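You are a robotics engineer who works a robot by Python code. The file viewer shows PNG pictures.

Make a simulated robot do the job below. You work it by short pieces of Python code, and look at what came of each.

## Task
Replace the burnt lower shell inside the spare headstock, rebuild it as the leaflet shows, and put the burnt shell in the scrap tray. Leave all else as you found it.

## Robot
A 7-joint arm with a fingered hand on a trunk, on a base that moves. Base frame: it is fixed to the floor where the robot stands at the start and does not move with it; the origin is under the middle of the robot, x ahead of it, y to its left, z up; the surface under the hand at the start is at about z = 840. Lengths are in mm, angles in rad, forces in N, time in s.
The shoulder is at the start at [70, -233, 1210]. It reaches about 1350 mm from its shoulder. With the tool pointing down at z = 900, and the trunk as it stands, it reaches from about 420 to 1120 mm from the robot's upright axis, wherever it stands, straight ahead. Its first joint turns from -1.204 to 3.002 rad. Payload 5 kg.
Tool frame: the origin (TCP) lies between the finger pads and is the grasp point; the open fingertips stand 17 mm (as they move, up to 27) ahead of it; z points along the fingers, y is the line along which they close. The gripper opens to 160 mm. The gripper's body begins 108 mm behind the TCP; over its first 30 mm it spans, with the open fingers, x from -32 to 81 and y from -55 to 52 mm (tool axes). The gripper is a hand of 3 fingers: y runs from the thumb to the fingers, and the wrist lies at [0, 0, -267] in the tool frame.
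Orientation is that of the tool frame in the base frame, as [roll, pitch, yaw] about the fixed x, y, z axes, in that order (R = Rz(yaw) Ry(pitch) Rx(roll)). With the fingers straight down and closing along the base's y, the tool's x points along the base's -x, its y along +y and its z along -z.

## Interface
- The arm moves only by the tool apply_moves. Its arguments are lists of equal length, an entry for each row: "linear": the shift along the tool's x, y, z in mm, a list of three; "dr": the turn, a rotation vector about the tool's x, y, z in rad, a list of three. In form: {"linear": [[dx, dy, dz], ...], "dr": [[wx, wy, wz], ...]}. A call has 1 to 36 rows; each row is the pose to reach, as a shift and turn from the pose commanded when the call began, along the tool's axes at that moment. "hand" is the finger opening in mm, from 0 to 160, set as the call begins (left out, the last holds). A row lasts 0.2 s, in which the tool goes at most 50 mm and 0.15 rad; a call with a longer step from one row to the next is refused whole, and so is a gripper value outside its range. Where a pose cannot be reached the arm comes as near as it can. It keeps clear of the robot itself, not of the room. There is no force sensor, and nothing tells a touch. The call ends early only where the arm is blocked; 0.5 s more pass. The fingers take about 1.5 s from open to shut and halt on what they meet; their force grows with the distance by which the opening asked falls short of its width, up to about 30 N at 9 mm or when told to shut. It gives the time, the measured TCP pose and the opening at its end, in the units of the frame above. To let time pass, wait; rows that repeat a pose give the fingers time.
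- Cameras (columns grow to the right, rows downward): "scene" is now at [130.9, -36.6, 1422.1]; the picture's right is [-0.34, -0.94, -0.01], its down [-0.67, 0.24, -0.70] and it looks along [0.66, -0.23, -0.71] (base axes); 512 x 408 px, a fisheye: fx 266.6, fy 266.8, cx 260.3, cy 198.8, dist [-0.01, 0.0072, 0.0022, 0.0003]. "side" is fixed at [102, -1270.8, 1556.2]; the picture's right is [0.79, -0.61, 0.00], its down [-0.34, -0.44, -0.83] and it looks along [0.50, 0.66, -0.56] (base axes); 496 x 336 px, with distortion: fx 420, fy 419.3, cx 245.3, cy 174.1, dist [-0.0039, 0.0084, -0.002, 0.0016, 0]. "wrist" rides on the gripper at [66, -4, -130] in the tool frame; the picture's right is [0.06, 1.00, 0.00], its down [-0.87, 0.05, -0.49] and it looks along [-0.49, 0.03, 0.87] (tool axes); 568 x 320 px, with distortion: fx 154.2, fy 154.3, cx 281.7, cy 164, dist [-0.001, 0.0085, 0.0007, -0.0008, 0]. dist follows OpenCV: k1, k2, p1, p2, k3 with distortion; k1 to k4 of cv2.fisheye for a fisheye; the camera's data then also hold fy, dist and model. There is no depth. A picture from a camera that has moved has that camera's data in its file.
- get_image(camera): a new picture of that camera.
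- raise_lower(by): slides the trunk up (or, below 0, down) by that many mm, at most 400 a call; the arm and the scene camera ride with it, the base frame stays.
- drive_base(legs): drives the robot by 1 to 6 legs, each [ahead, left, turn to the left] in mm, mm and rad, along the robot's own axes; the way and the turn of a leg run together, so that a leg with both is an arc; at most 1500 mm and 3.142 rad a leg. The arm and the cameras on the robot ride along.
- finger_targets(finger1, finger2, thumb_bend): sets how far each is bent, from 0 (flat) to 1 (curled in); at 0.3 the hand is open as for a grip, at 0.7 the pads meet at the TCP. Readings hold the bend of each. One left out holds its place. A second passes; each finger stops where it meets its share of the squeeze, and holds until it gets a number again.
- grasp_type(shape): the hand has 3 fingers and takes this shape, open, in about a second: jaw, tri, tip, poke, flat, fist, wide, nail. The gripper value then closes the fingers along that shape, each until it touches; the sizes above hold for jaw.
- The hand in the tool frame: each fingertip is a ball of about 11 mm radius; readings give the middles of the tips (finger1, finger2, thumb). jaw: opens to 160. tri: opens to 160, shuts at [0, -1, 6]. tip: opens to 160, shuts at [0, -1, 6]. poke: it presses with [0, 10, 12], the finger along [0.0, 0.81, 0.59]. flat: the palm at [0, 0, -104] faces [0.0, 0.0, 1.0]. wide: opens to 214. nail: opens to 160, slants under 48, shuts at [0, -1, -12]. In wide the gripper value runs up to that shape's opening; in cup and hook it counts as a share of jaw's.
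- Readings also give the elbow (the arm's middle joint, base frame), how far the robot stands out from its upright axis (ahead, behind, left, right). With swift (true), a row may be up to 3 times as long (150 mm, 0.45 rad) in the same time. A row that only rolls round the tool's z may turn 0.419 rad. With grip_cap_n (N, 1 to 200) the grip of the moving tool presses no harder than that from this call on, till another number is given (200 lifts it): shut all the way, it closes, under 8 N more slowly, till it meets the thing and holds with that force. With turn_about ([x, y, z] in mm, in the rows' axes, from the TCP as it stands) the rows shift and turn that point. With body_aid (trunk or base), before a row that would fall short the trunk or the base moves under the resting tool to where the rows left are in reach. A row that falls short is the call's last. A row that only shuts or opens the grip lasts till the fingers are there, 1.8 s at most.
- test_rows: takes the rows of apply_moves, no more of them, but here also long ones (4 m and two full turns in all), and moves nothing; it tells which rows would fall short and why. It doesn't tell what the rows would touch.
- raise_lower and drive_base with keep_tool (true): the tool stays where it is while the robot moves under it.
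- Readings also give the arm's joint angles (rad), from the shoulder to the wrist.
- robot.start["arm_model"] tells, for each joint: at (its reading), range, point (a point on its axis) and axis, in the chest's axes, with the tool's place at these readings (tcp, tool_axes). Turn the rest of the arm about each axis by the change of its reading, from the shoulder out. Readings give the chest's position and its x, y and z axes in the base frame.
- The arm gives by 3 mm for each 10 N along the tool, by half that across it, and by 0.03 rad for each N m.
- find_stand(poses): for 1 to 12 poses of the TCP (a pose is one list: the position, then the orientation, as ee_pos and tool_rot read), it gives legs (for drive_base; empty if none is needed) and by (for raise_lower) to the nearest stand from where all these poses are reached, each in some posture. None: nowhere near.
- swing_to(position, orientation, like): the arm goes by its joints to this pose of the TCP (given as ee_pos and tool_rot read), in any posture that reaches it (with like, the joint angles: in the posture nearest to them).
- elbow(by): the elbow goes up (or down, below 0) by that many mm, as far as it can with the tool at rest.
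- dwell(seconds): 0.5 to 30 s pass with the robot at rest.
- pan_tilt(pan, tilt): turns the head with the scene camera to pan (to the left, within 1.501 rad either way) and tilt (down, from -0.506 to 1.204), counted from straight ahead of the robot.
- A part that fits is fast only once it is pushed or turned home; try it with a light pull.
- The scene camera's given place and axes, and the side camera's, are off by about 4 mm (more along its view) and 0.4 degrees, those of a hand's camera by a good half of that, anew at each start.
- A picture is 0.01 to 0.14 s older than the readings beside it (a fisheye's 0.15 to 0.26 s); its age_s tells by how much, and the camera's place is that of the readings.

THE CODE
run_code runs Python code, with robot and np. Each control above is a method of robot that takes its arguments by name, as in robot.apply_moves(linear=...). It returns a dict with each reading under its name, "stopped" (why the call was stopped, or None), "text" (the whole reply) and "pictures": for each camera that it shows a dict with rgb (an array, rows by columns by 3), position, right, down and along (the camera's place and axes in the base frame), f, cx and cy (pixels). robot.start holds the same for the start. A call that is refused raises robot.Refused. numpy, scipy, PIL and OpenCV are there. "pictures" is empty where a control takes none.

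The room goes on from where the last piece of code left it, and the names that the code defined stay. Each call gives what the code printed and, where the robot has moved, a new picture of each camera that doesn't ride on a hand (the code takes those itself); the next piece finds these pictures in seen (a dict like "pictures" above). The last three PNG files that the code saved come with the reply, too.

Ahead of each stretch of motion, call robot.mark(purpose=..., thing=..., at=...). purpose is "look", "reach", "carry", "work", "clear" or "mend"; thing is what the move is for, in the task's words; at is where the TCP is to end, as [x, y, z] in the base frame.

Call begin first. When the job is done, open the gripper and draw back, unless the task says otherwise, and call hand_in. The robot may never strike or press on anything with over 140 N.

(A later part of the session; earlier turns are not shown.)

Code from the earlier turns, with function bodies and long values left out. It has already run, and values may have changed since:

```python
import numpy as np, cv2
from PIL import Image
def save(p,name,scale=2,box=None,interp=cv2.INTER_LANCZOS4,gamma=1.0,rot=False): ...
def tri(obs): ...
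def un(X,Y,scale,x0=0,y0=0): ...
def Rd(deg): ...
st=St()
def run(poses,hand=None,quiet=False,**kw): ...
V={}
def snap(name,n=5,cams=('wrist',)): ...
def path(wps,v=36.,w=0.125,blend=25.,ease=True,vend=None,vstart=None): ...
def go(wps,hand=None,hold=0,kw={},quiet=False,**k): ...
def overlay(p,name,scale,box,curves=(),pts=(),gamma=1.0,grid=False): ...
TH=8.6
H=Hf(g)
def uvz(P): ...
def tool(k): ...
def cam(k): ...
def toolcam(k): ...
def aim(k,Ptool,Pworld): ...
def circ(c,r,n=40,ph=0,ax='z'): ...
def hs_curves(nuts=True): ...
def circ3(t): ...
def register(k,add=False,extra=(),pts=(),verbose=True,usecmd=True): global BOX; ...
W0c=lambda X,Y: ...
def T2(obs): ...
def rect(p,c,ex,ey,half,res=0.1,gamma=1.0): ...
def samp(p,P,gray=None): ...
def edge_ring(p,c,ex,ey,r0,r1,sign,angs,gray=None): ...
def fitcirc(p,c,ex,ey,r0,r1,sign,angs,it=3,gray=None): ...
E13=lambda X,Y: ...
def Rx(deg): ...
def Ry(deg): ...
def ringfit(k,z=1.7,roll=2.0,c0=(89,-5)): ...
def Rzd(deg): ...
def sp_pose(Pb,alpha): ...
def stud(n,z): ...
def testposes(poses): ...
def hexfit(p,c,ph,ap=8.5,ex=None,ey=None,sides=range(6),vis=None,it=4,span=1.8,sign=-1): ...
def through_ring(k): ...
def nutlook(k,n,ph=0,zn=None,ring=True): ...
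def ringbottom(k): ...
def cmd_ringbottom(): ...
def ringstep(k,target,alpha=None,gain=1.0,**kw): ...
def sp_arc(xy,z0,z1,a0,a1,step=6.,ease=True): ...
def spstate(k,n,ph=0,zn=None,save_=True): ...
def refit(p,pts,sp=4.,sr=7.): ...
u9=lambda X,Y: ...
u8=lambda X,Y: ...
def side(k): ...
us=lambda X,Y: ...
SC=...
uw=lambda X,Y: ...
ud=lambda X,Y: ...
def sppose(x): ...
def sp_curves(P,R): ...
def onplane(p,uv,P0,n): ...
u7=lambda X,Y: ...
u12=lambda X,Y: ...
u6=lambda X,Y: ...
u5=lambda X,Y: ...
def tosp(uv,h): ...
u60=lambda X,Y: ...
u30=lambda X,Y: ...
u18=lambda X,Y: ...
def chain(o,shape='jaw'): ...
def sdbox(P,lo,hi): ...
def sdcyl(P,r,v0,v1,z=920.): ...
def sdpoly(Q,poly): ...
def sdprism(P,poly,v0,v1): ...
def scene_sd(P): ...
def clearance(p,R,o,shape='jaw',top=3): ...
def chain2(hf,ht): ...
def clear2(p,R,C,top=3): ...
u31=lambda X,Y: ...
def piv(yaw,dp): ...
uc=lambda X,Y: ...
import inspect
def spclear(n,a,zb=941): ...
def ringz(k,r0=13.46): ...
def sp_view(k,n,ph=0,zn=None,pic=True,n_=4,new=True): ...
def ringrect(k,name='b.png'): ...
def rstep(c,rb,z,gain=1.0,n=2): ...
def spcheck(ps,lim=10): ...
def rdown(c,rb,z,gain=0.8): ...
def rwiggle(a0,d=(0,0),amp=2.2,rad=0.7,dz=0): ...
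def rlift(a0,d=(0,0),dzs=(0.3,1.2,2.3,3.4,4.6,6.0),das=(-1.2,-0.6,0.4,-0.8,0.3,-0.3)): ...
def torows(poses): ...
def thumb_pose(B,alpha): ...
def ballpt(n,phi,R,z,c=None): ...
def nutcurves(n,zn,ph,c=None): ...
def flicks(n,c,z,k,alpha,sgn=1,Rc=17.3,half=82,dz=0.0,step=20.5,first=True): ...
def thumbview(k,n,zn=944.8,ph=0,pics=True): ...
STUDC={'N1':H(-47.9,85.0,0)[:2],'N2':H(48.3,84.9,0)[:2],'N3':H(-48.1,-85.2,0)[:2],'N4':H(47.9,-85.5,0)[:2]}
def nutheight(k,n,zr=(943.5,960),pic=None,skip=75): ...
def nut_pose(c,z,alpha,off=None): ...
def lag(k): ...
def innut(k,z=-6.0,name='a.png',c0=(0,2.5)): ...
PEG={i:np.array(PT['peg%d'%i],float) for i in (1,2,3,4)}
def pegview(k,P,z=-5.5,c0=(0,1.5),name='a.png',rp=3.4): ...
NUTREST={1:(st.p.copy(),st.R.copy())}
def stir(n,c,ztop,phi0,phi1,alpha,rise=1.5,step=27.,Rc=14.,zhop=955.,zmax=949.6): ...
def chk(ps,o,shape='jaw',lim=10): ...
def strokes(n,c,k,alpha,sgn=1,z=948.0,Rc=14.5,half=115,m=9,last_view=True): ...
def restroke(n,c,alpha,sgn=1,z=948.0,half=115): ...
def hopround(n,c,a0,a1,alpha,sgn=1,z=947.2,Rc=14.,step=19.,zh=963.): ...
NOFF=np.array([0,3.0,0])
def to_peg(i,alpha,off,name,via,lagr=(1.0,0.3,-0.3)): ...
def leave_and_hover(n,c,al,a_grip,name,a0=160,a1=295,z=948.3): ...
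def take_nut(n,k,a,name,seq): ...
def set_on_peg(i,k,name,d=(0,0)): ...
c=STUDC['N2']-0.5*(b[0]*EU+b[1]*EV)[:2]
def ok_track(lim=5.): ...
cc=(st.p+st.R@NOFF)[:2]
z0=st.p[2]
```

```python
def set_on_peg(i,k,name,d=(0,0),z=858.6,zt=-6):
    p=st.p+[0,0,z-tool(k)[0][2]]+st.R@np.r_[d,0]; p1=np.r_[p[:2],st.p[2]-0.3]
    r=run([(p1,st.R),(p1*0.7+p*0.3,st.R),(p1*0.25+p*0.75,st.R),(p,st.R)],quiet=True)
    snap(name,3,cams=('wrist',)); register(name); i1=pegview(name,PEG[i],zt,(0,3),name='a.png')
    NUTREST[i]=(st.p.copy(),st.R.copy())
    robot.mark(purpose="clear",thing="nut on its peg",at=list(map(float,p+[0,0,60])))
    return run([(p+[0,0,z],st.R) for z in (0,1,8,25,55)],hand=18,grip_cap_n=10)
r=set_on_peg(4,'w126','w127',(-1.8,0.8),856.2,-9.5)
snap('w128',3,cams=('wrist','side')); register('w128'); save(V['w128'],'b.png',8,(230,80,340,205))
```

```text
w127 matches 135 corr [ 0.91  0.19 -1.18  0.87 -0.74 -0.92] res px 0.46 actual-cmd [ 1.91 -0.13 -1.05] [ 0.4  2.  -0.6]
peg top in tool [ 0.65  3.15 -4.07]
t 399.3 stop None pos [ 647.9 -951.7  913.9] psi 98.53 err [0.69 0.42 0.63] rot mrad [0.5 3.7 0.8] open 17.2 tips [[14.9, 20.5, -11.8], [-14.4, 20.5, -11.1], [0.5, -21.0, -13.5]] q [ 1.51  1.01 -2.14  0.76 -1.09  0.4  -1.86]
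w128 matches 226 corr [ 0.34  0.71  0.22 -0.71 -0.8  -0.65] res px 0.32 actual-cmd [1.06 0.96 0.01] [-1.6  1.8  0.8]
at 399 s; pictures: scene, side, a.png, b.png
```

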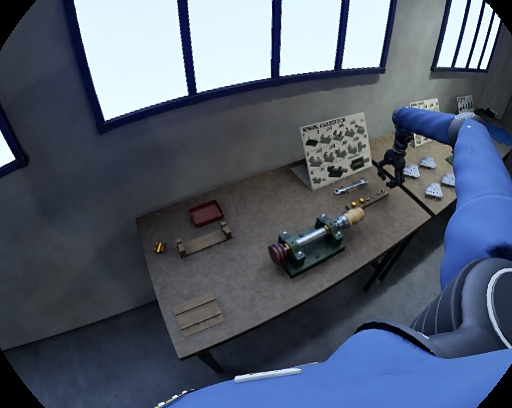

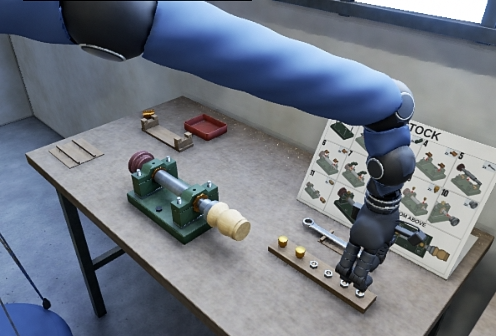

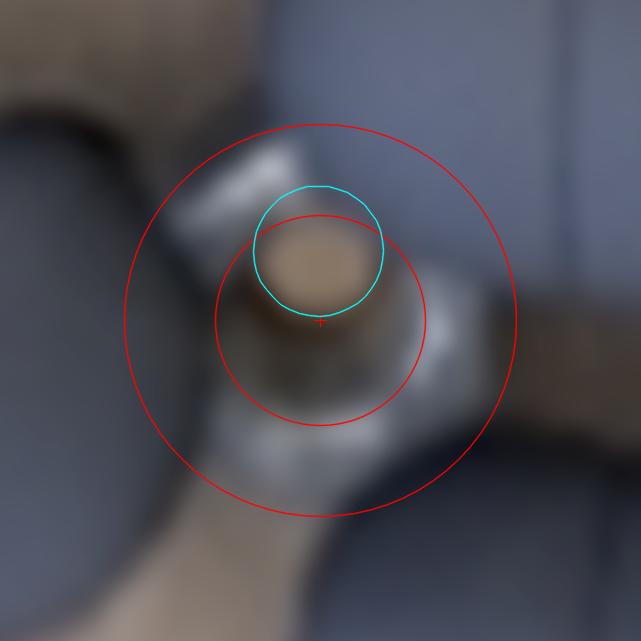

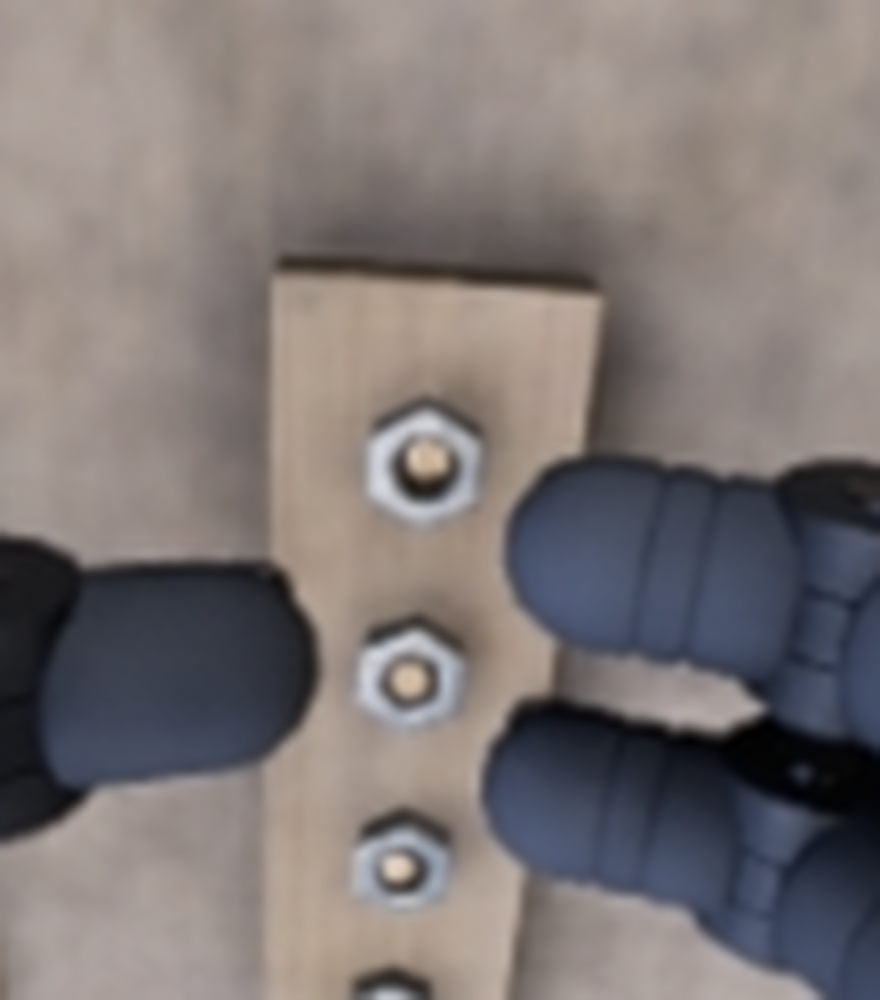

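```python
CAPC={1:H(0.2,84.95,0)[:2],2:H(-0.1,-85.35,0)[:2]}
Rh=Rd(TH+90); ph=np.r_[CAPC[2],962]
robot.mark(purpose="reach",thing="front cap",at=list(map(float,np.r_[CAPC[2],938.5])))
ps=path([(H(65,-430,985),Rh),(H(5,-180,1005),Rh),(ph+[0,0,25],Rh),(ph,Rh)],v=44,blend=30,vstart=[0.8],vend=[0.6,0.3,0.12])
chk(ps,142)
r=run(ps,hand=142)
snap('w129',4,cams=('wrist','side')); register('w129')
overlay(cam('w129'),'a.png',5,(170,90,400,220),hs_curves(False)); save(V['w129'],'b.png',2)
```

```text
t 403.0 stop None pos [ 504.4 -538.7  961.4] psi 98.53 err [-0.24  0.93 -0.6 ] rot mrad [0.5 3.7 0.8] open 141.2 tips [[14.9, 81.6, 5.6], [-15.0, 81.0, 6.5], [-0.3, -83.3, 5.4]] q [ 1.64  1.2  -2.03  1.97 -1.2  -0.13 -0.98]
w129 matches 238 corr [-0.54  0.44  0.06 -0.45  0.11 -0.93] res px 0.24 actual-cmd [-0.59  0.51 -0.56] [-0.4  3.1 -0.6]
at 403 s; pictures: scene, side, a.png, b.png
```

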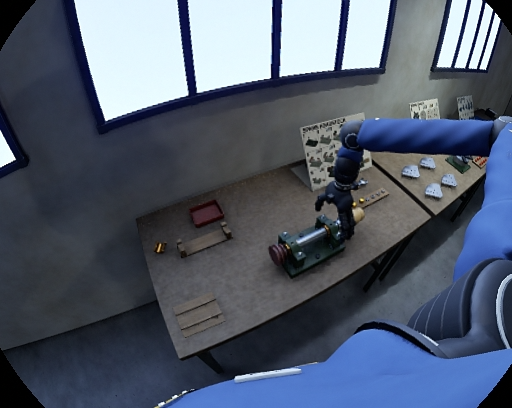

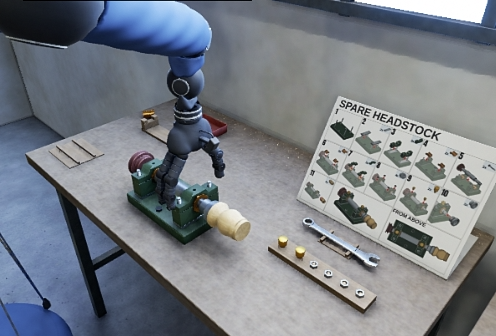

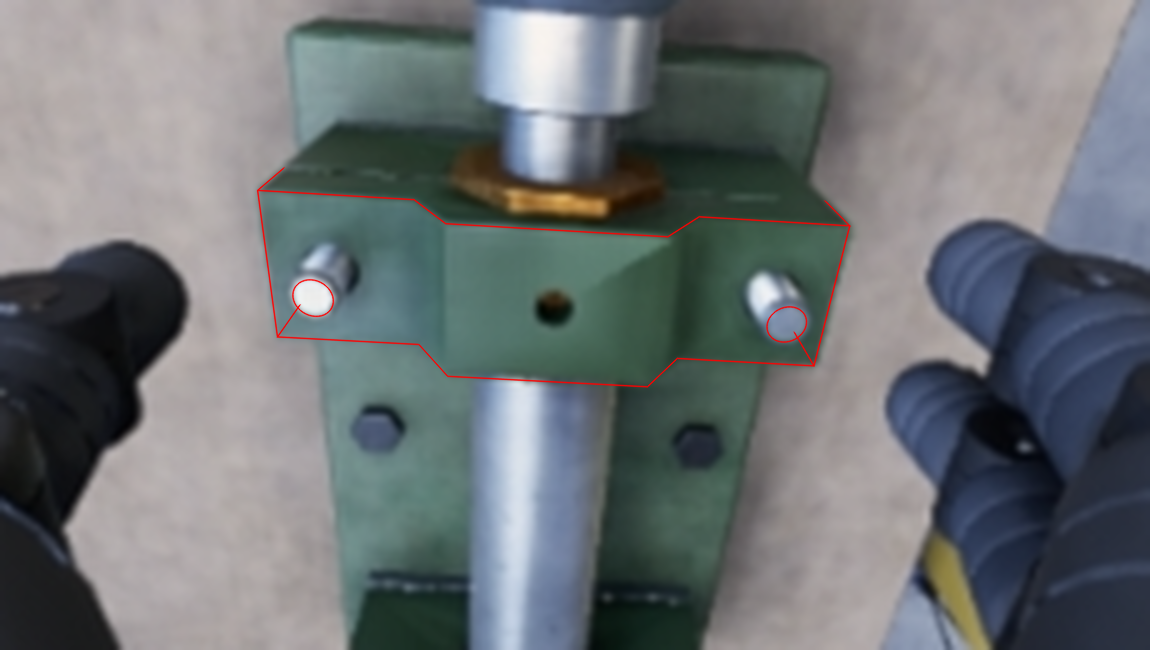

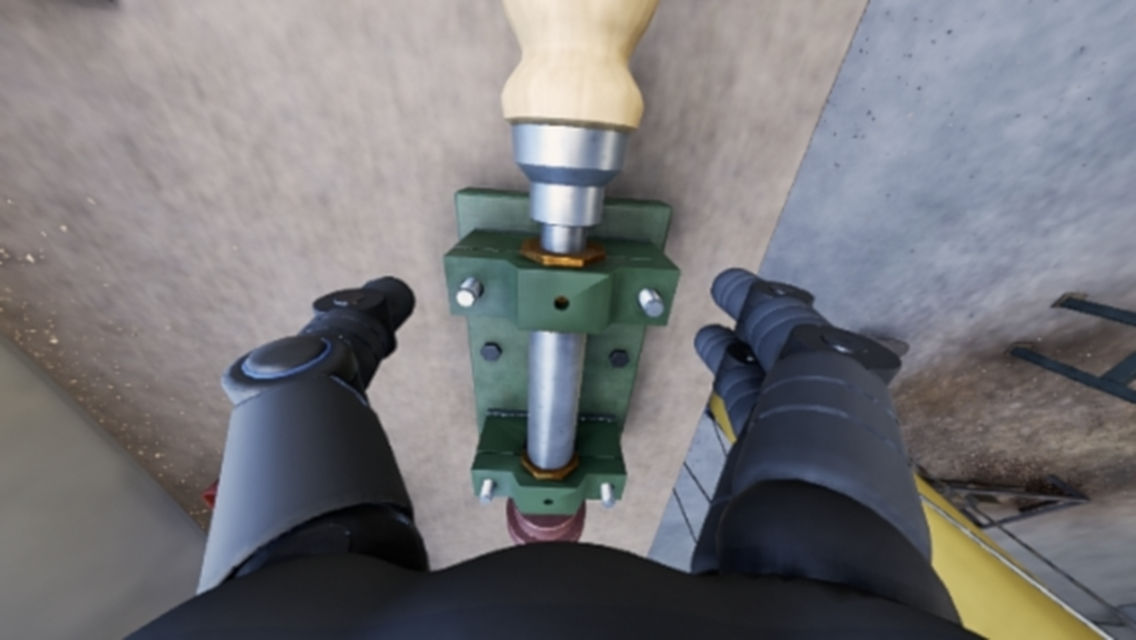

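```python
ph=np.r_[H(-0.5,-85.2,0)[:2],938.3]-lag('w129')*[0.7,0.7,0.3]
r=go([(ph,Rh)],v=12,quiet=True)
r=run([(ph,Rh)]*2,hand=100,grip_cap_n=30)
snap('w130',3,cams=('wrist','side')); register('w130')
capgrip2=(st.p.copy(),st.R.copy())
robot.mark(purpose="carry",thing="front cap off its studs",at=list(map(float,ph+[0,0,45])))
r=run([(ph+[0,0,z],Rh) for z in (1.5,4,7)])
snap('w131',3,cams=('wrist','side')); register('w131')
a=np.vstack([cv2.resize(V[k]['rgb'][105:195,175:395],None,fx=5,fy=5,interpolation=cv2.INTER_LANCZOS4) for k in ('w130','w131')]); Image.fromarray(a).save('a.png')
save(V['w131_side'],'b.png',10,(150,160,240,230),gamma=0.7)
```

```text
t 405.6 stop None pos [ 503.8 -539.9  936.9] psi 98.53 err [-0.84 -0.01 -1.57] rot mrad [0.8 1.7 0.8] open 117.4 tips [[14.2, 68.6, 6.5], [-15.0, 68.1, 7.2], [0.0, -72.4, 6.0]] q [ 1.61  1.19 -2.04  1.95 -1.17 -0.15 -0.99]
w130 matches 224 corr [ 0.05  0.4   0.21 -1.22  0.16 -1.02] res px 0.35 actual-cmd [-0.55  0.1  -0.56] [-1.2  1.9 -0.9]
t 406.5 stop None pos [ 504.8 -539.6  945.7] psi 98.53 err [0.16 0.29 0.23] rot mrad [0.8 1.7 0.8] open 117.0 tips [[14.2, 68.6, 6.5], [-15.0, 68.1, 7.2], [0.0, -72.4, 6.0]] q [ 1.65  1.19 -2.07  1.96 -1.17 -0.14 -0.98]
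w131 matches 221 corr [ 0.01  0.03 -1.51 -0.81 -0.04 -1.23] res px 0.26 actual-cmd [-0.45 -0.28 -2.22] [-0.6  2.1 -1. ]
at 407 s; pictures: scene, side, a.png, b.png
```

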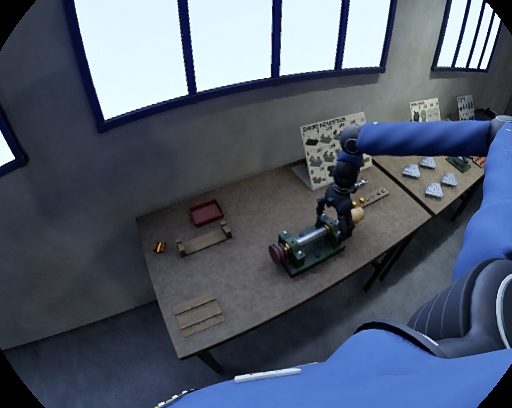

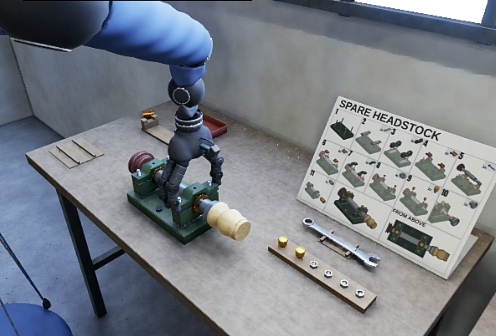

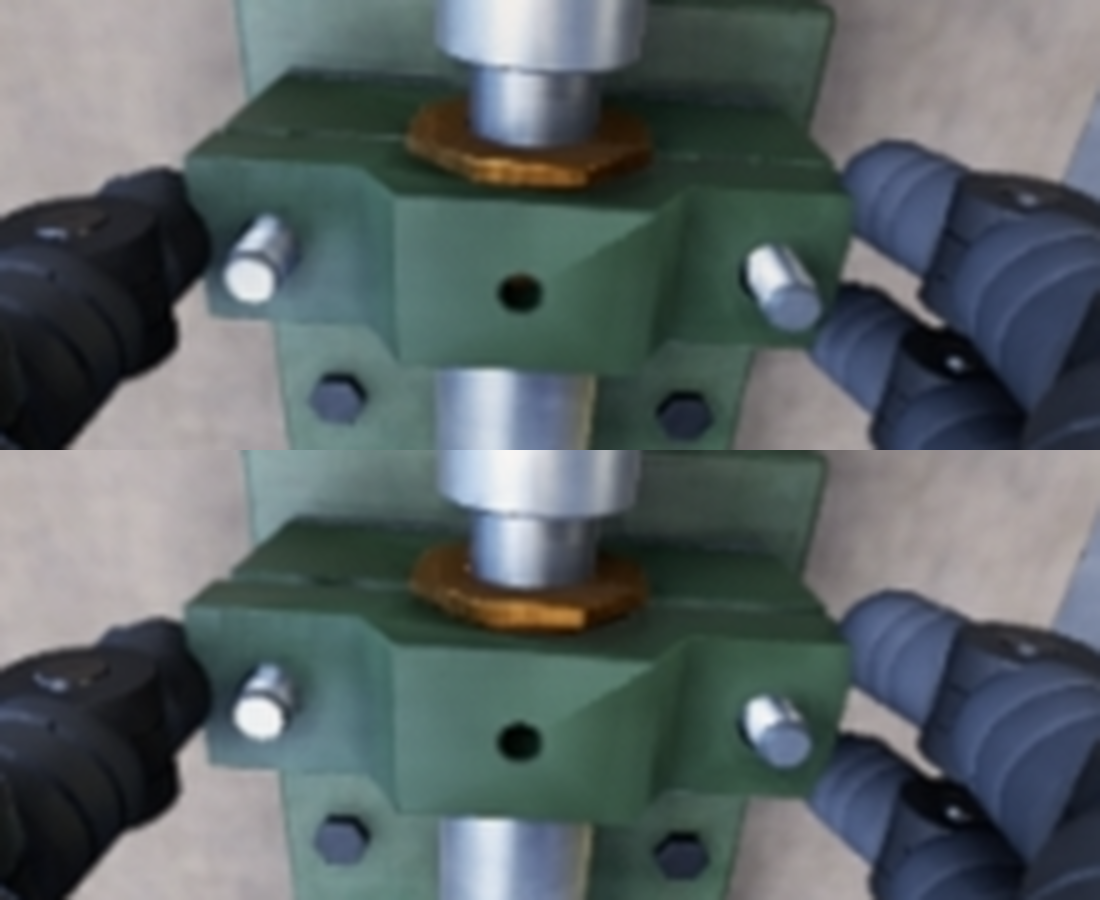

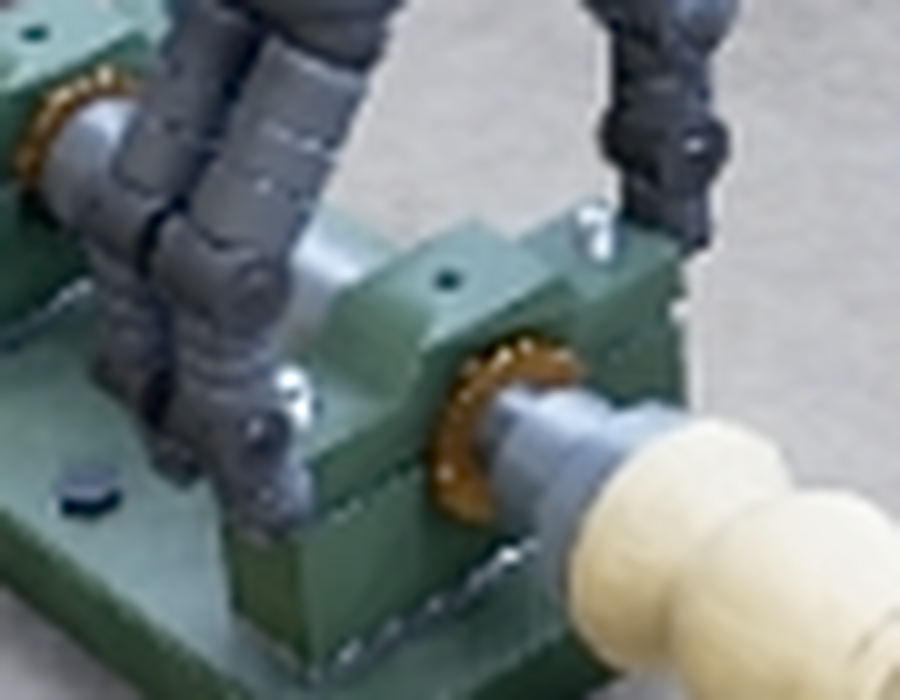

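```python
r=run([(ph+[0,0,z],Rh) for z in (11,17,24,31,38,45)])
snap('w132',3,cams=('wrist','side')); register('w132')
a=np.vstack([cv2.resize(V[k]['rgb'][105:195,175:395],None,fx=5,fy=5,interpolation=cv2.INTER_LANCZOS4) for k in ('w130','w132')]); Image.fromarray(a).save('a.png')
save(V['w132_side'],'b.png',10,(150,160,240,230),gamma=0.7)
```

```text
t 408.1 stop None pos [ 503.6 -541.5  985. ] psi 98.53 err [-1.04 -1.61  1.53] rot mrad [0.8 1.7 0.8] open 117.3 tips [[14.2, 68.6, 6.5], [-15.0, 68.1, 7.2], [0.0, -72.4, 6.0]] q [ 1.7   1.21 -2.03  1.99 -1.24 -0.1  -0.96]
w132 matches 259 corr [ 0.35  0.13 -0.83 -0.49 -0.21 -1.37] res px 0.24 actual-cmd [-0.49 -0.41 -0.01] [-0.1  2.  -0.7]
at 408 s; pictures: scene, side, a.png, b.png
```

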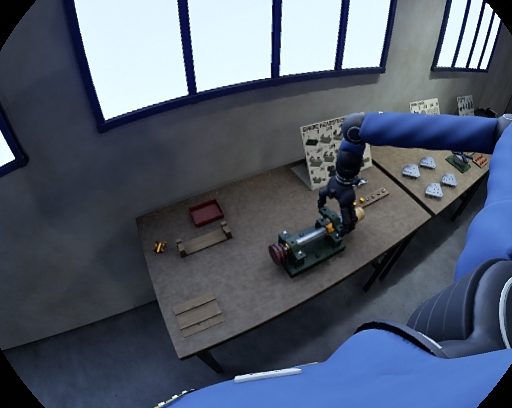

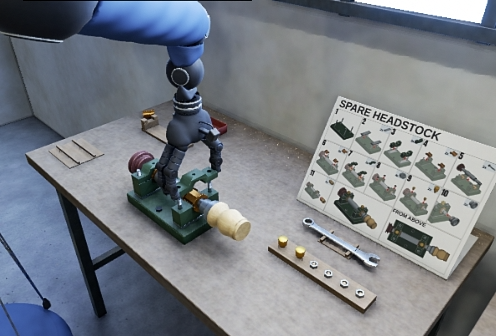

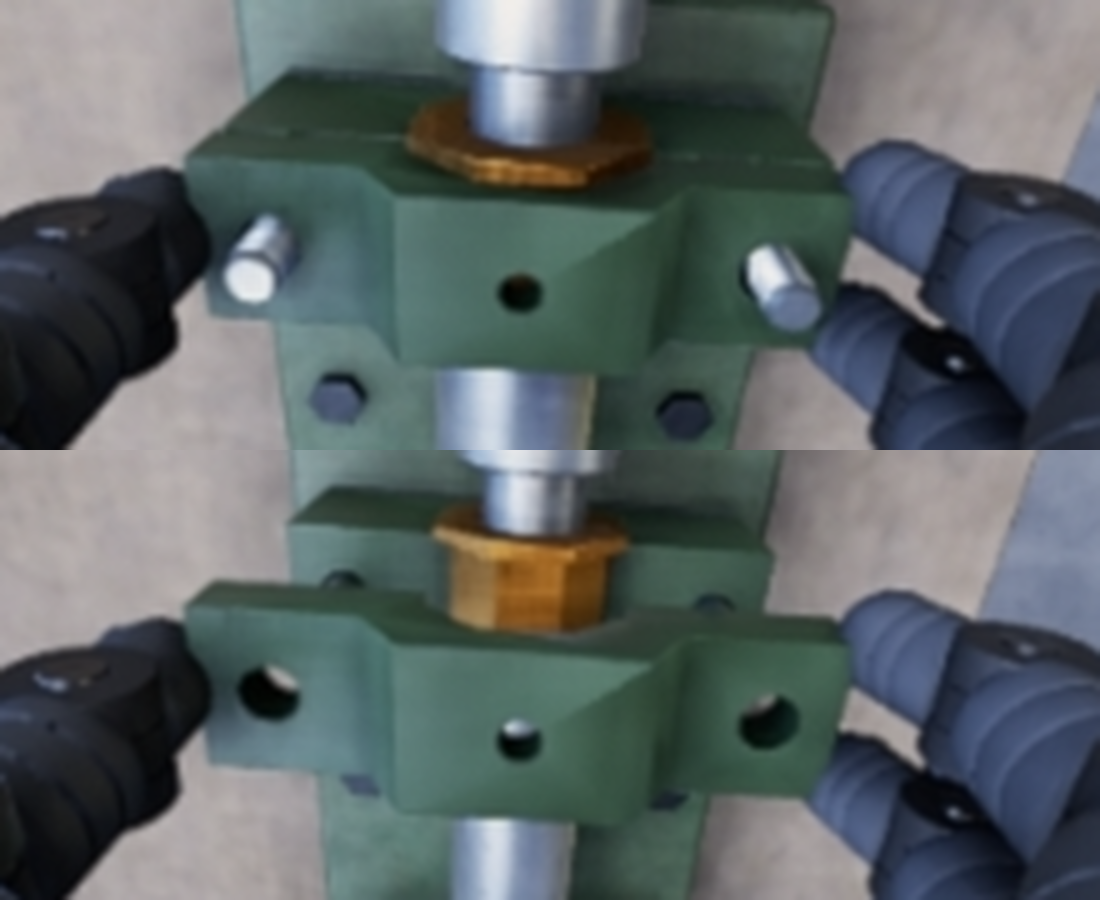

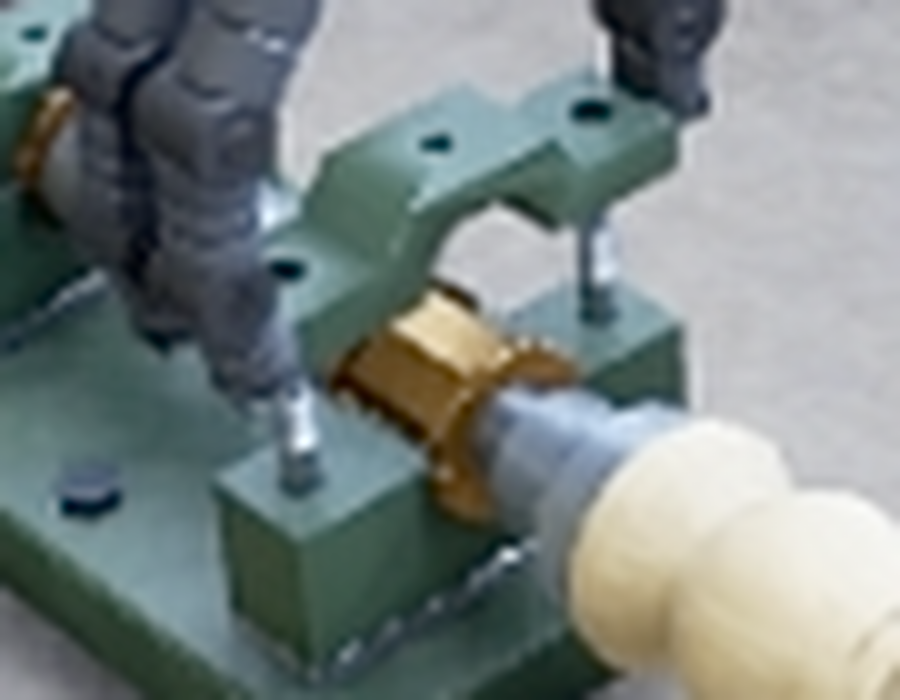

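```python
CAPREST={2:H(200,-85,858.7),1:H(200,85,858.7)}
pe=CAPREST[2]
robot.mark(purpose="carry",thing="front cap to the bench",at=list(map(float,pe)))
ps=path([(st.p+[0,0,10],Rh),(H(200,-85,995),Rh),(pe+[0,0,4],Rh)],v=34,blend=40,vend=[0.7,0.45,0.25,0.1])
chk(ps[1:],117)
r=run(ps)
snap('w133',3,cams=('wrist','side')); register('w133',extra=[]); print(uvz(tool('w133')[0]))
save(V['w133'],'a.png',2); save(V['w133_side'],'b.png',8,(200,130,310,220),gamma=0.7)
```

```text
closest ((3.3, 'table', [15.0, 68.0, 17.0]), 12)
t 411.4 stop None pos [ 703.3 -510.5  861.8] psi 98.53 err [ 0.8  -0.73 -0.9 ] rot mrad [0.2 5.7 0.8] open 117.0 tips [[14.2, 68.6, 6.5], [-15.0, 68.1, 7.2], [0.0, -72.4, 6.0]] q [ 1.49  0.83 -2.03  1.42 -1.06  0.02 -1.12]
w133 matches 179 corr [ 0.3   0.34 -0.1  -0.3   0.34  0.3 ] res px 0.41 actual-cmd [ 0.42 -0.46 -0.39] [-1.   4.4  0.7]
[200.35 -85.52 862.31]
at 411 s; pictures: scene, side, a.png, b.png
```

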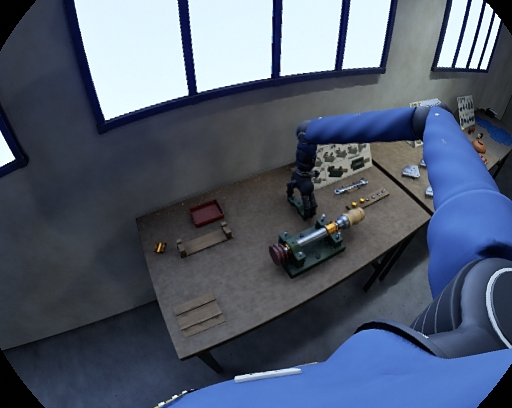

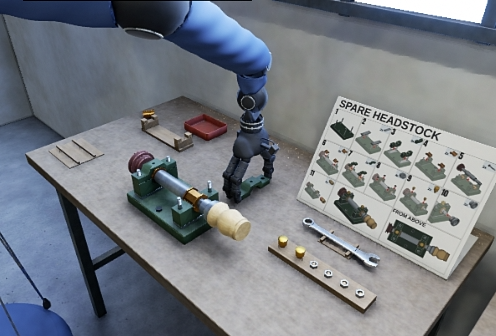

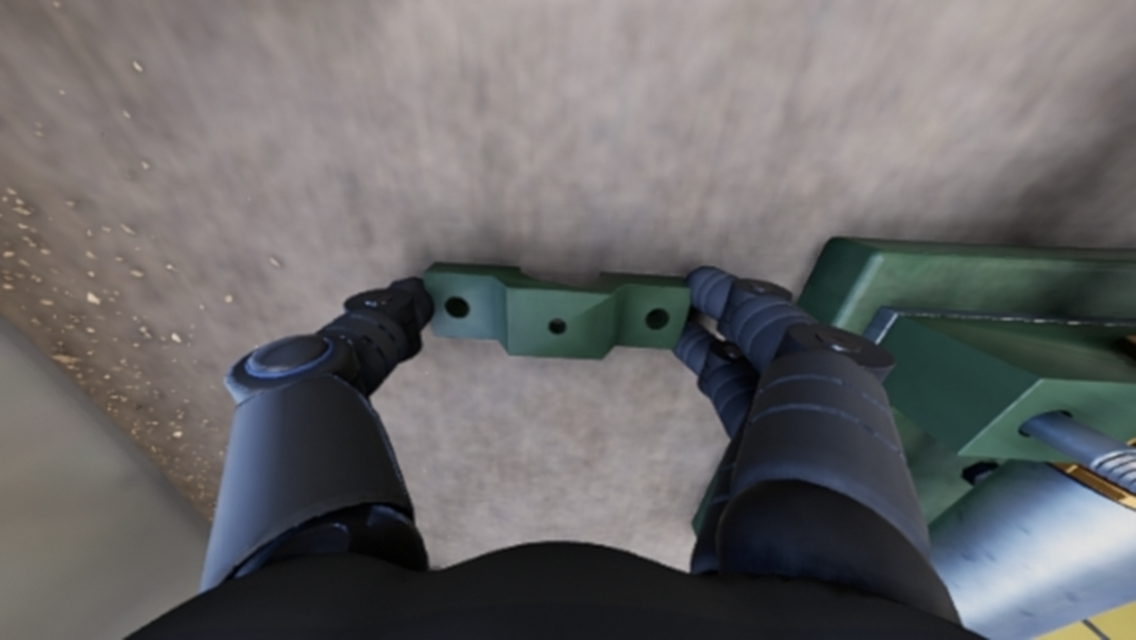

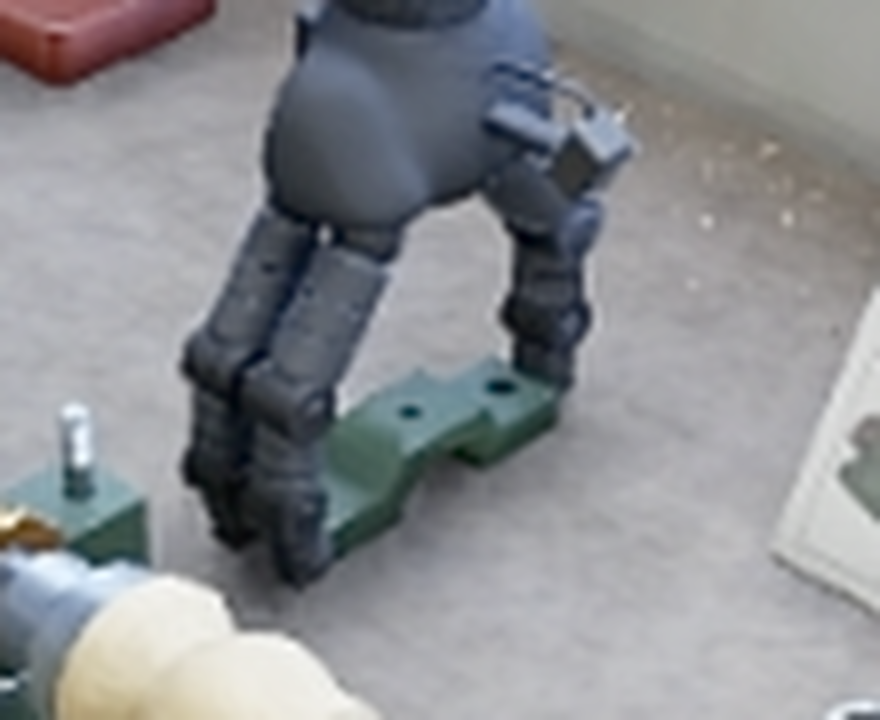

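```python
p=st.p+[0,0,858.5-tool('w133')[0][2]]
r=run([(st.p*0.4+p*0.6,Rh),(p,Rh)],quiet=True)
snap('w134',3,cams=('wrist',)); register('w134'); print(uvz(tool('w134')[0])); caprest2=(st.p.copy(),st.R.copy())
robot.mark(purpose="clear",thing="front cap",at=list(map(float,p+[0,0,60])))
r=run([(p+[0,0,z],Rh) for z in (0,0.5,2,14,40)],hand=142,quiet=True)
snap('w135',3,cams=('wrist',)); register('w135',verbose=False)
ph=np.r_[H(-0.3,84.95,0)[:2],962]
robot.mark(purpose="reach",thing="rear cap",at=list(map(float,np.r_[ph[:2],938.3])))
ps=path([(H(195,-70,995),Rh),(H(10,75,1000),Rh),(ph,Rh)],v=42,blend=35,vstart=[0.8],vend=[0.6,0.3,0.12])
chk(ps,142)
r=run(ps)
snap('w136',4,cams=('wrist','side')); register('w136')
overlay(cam('w136'),'a.png',5,(170,90,400,220),hs_curves(False)); save(V['w136'],'b.png',2)
```

```text
w134 matches 175 corr [ 0.03  1.18  0.85 -0.04  0.24  0.84] res px 0.42 actual-cmd [-0.08 -0.15  0.62] [-0.3  3.3  1.1]
[199.9  -85.14 859.51]
t 416.9 stop None pos [ 478.1 -371.1  961.3] psi 98.53 err [-1.23  0.12 -0.7 ] rot mrad [0.5 3.7 0.8] open 139.9 tips [[14.5, 80.8, 7.6], [-14.5, 81.2, 5.9], [-1.1, -83.5, 4.9]] q [ 1.58  0.98 -1.99  2.13 -1.22 -0.21 -0.6 ]
w136 matches 152 corr [-1.08 -0.5   0.99 -1.11  1.54  0.36] res px 0.27 actual-cmd [-1.69 -1.13  0.61] [-1.1  4.7  0.6]
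at 417 s; pictures: scene, side, a.png, b.png
```

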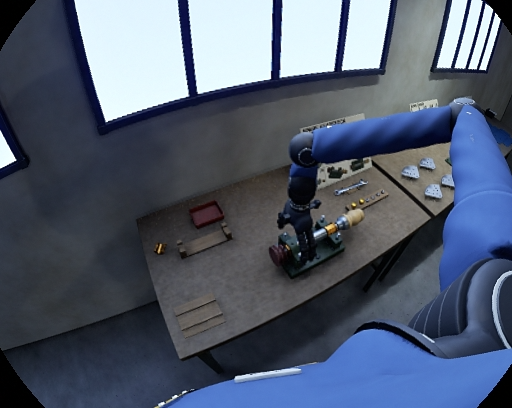

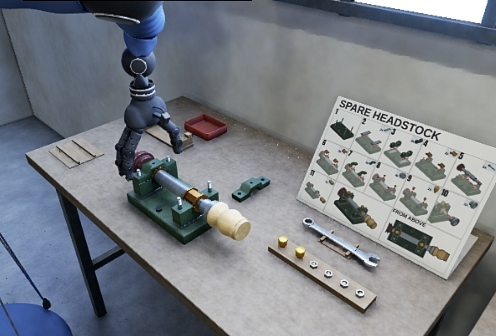

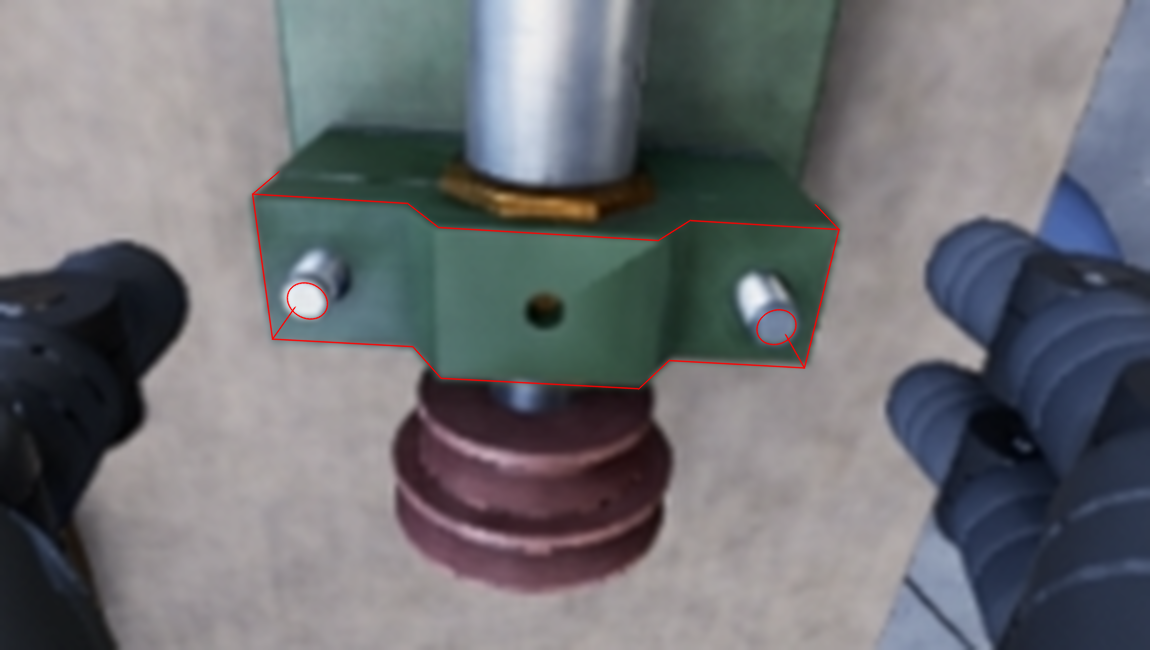

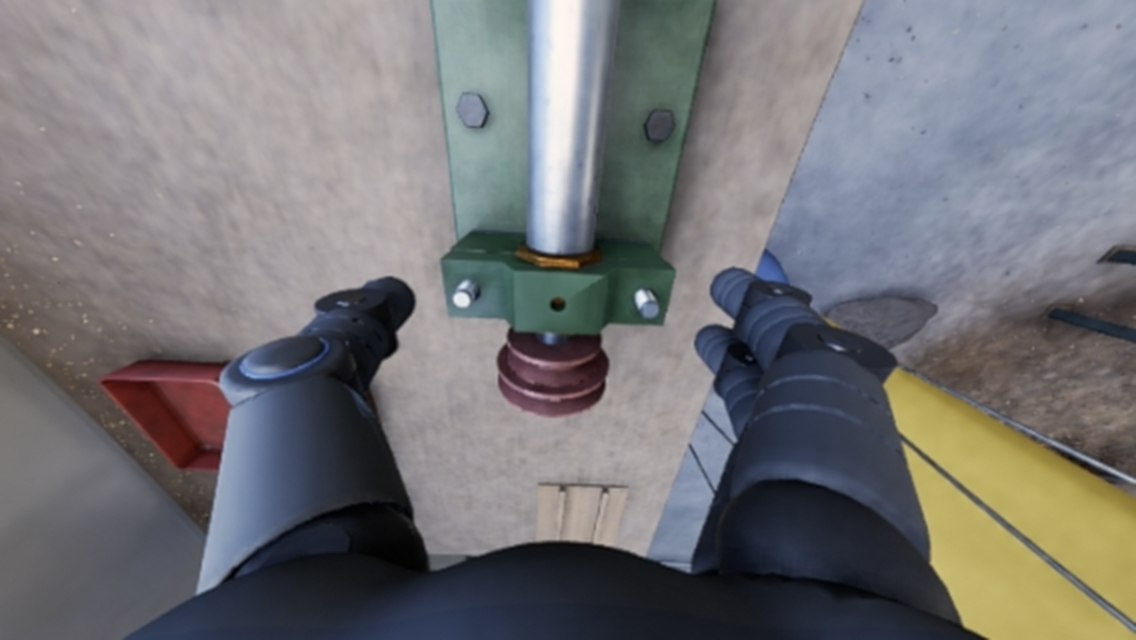

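```python
snap('w136',6,cams=('side','scene'))
def scn(k):
    q=dict(SC); q['rgb']=V[k+'_scene']['rgb']; return q
save(V['w128_side'],'a.png',10,(130,95,240,165),gamma=0.8)
save(V['w136_scene'],'b.png',9,(140,190,250,270),gamma=0.7)
save(V['w44'],'c.png',7,(400,35,568,215),gamma=0.8)
print(SC['position'],V['w136_scene']['position'])
```

```text
[  28.15  -88.77 1708.2 ] [  33.2  -85.7 1701. ]
at 417 s; pictures: a.png, b.png, c.png
```

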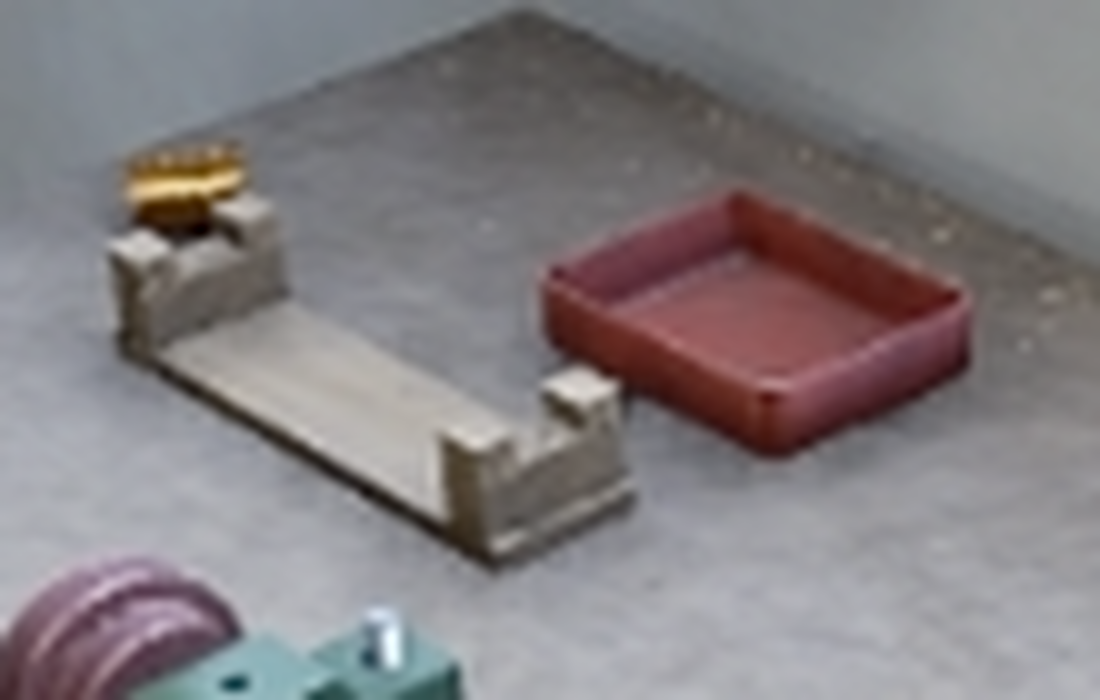

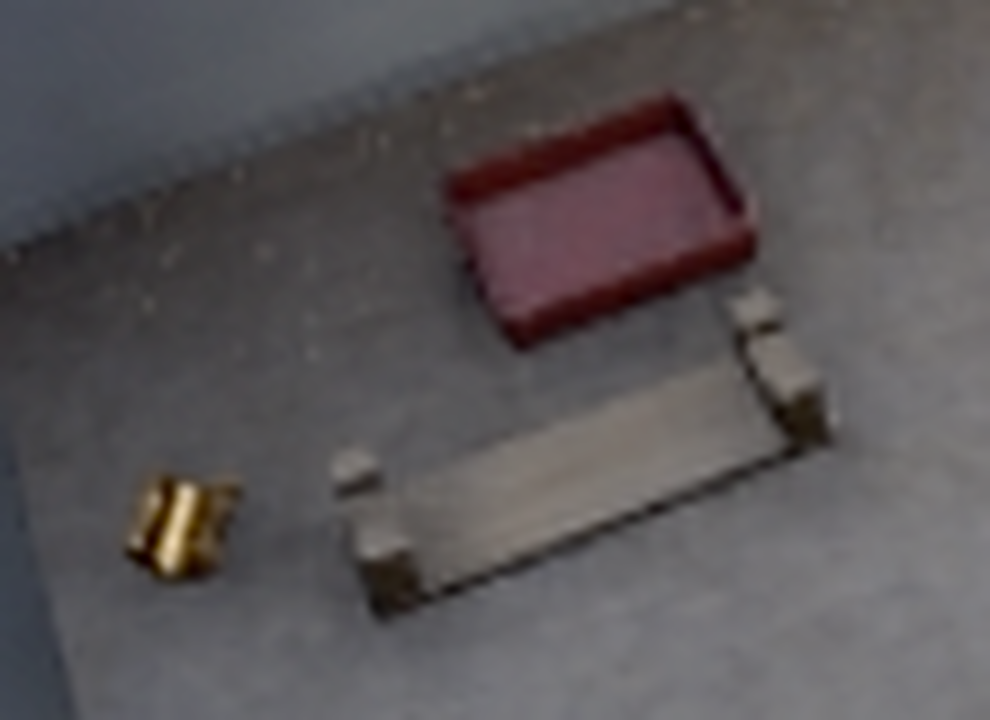

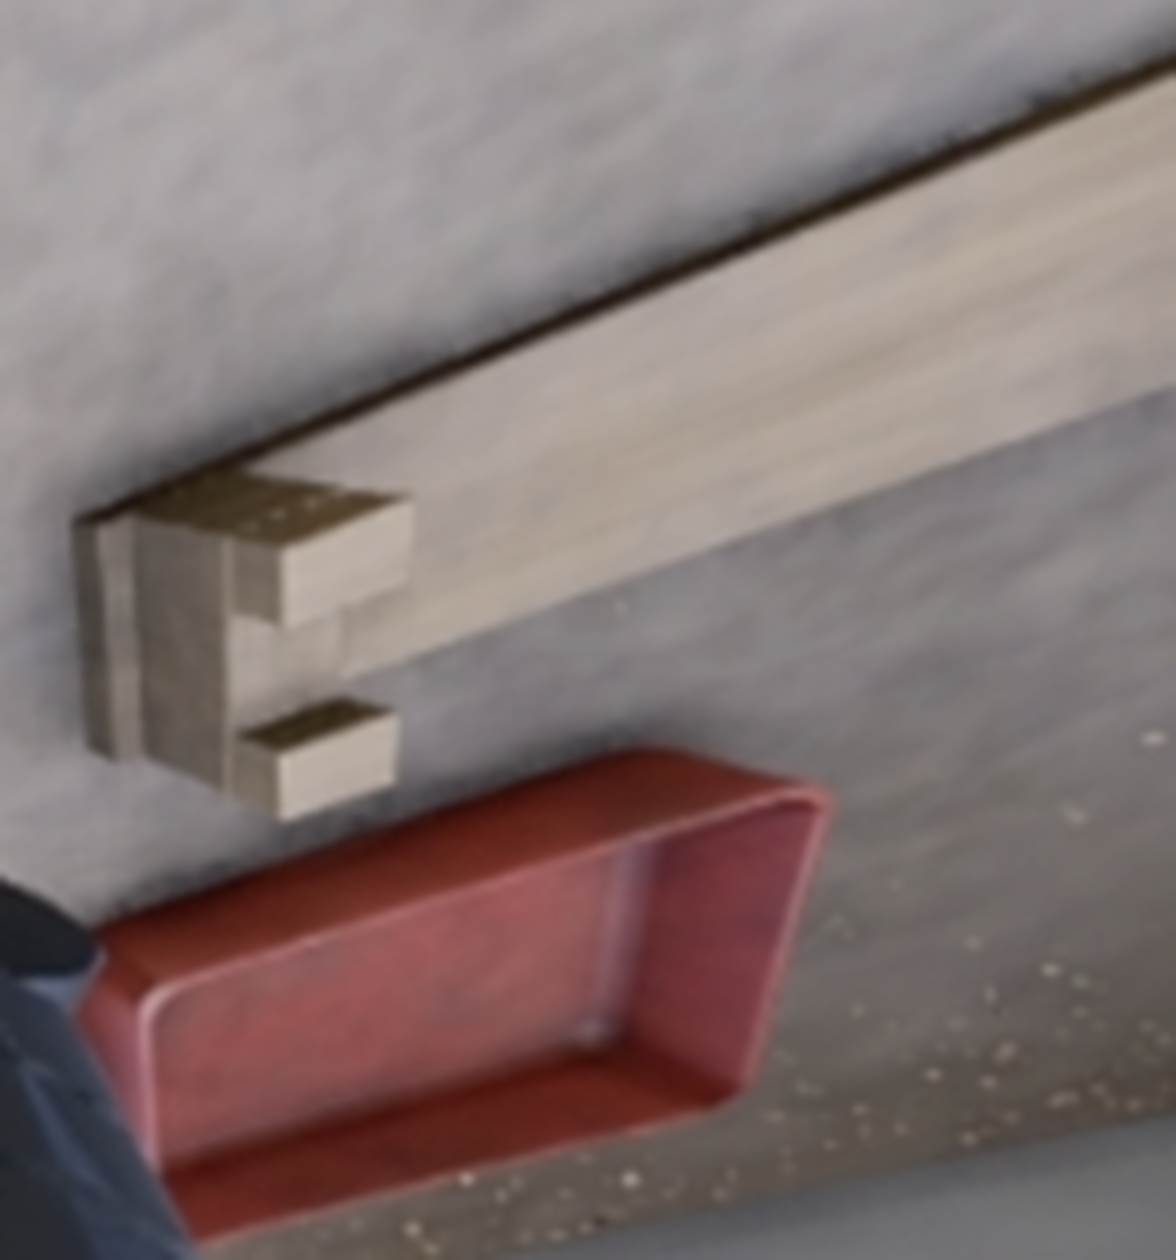

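```python
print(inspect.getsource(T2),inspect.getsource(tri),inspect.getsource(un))
cw=cam('w44'); sd=side('w128')
W=lambda x,y: un(x,y,7,400,35); S_=lambda x,y: un(x,y,10,130,95)
# near post: (-u,-v),(-u,+v),(+u,+v),(+u,-v)
prs=[((285,548),(478,452)),((412,496),(440,432)),((405,583),(478,415)),((283,628),(515,433)),((280,752),(582,400)),((398,708),(542,383)),((393,780),(580,365)),((278,820),(618,383))]
for a,b in prs:
    o=tri([(cw,W(*a)),(sd,S_(*b))]); print(uvz(o[0]) if isinstance(o,tuple) else uvz(o), o[1] if isinstance(o,tuple) else '')
```

```text
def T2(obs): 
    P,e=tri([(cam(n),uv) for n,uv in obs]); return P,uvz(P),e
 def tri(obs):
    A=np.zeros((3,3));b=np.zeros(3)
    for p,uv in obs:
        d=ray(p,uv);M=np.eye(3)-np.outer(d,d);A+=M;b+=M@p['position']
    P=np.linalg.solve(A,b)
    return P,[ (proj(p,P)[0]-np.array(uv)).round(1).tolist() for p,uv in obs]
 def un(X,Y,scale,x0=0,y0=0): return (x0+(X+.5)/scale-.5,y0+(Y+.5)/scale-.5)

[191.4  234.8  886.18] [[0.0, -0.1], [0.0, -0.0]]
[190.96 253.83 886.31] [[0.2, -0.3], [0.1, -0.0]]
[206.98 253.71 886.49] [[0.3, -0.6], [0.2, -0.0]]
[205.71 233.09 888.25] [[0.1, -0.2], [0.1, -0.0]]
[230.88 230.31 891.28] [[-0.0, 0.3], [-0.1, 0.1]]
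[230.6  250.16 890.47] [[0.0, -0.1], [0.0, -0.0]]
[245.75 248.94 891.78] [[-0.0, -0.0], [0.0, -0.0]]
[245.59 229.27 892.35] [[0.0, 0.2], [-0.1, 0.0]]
at 417 s; pictures: none, as the robot has not moved
```

```python
ph=np.r_[H(-0.3,84.95,0)[:2],938.0]-lag('w136')*[0.7,0.7,0.3]
r=go([(ph,Rh)],v=12,quiet=True)
r=run([(ph,Rh)]*2,hand=100,grip_cap_n=30)
snap('w137',3,cams=('wrist','side')); register('w137')
capgrip1=(st.p.copy(),st.R.copy())
robot.mark(purpose="carry",thing="rear cap off its studs",at=list(map(float,ph+[0,0,45])))
r=run([(ph+[0,0,z],Rh) for z in (1.5,4,8,14,21)])
snap('w138',3,cams=('wrist','side')); register('w138')
a=np.vstack([cv2.resize(V[k]['rgb'][105:195,175:395],None,fx=5,fy=5,interpolation=cv2.INTER_LANCZOS4) for k in ('w137','w138')]); Image.fromarray(a).save('a.png')
```

```text
t 419.5 stop None pos [ 479.9 -370.5  938.6] psi 98.53 err [-0.61 -0.07  0.78] rot mrad [0.8 1.7 0.8] open 117.2 tips [[14.2, 68.2, 7.6], [-15.0, 68.6, 7.1], [-0.3, -71.8, 5.4]] q [ 1.55  0.96 -2.    2.11 -1.19 -0.24 -0.62]
w137 matches 123 corr [-0.79  0.34  1.03 -1.22  0.66  0.74] res px 0.34 actual-cmd [-1.26 -0.33  1.03] [-1.2  2.5  1.6]
t 420.8 stop None pos [ 480.5 -371.2  960.2] psi 98.41 err [-0.01 -0.77  1.38] rot mrad [ 2.7  2.  -1.2] open 116.8 tips [[14.2, 68.2, 7.6], [-15.0, 68.6, 7.1], [-0.5, -71.8, 6.0]] q [ 1.57  0.98 -1.98  2.13 -1.22 -0.21 -0.6 ]
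w138 matches 144 corr [-0.77  0.09 -0.81 -2.13  1.6   1.09] res px 0.3 actual-cmd [-1.08 -1.02  0.1 ] [-0.5  3.8 -0.1]
at 421 s; pictures: scene, side, a.png
```

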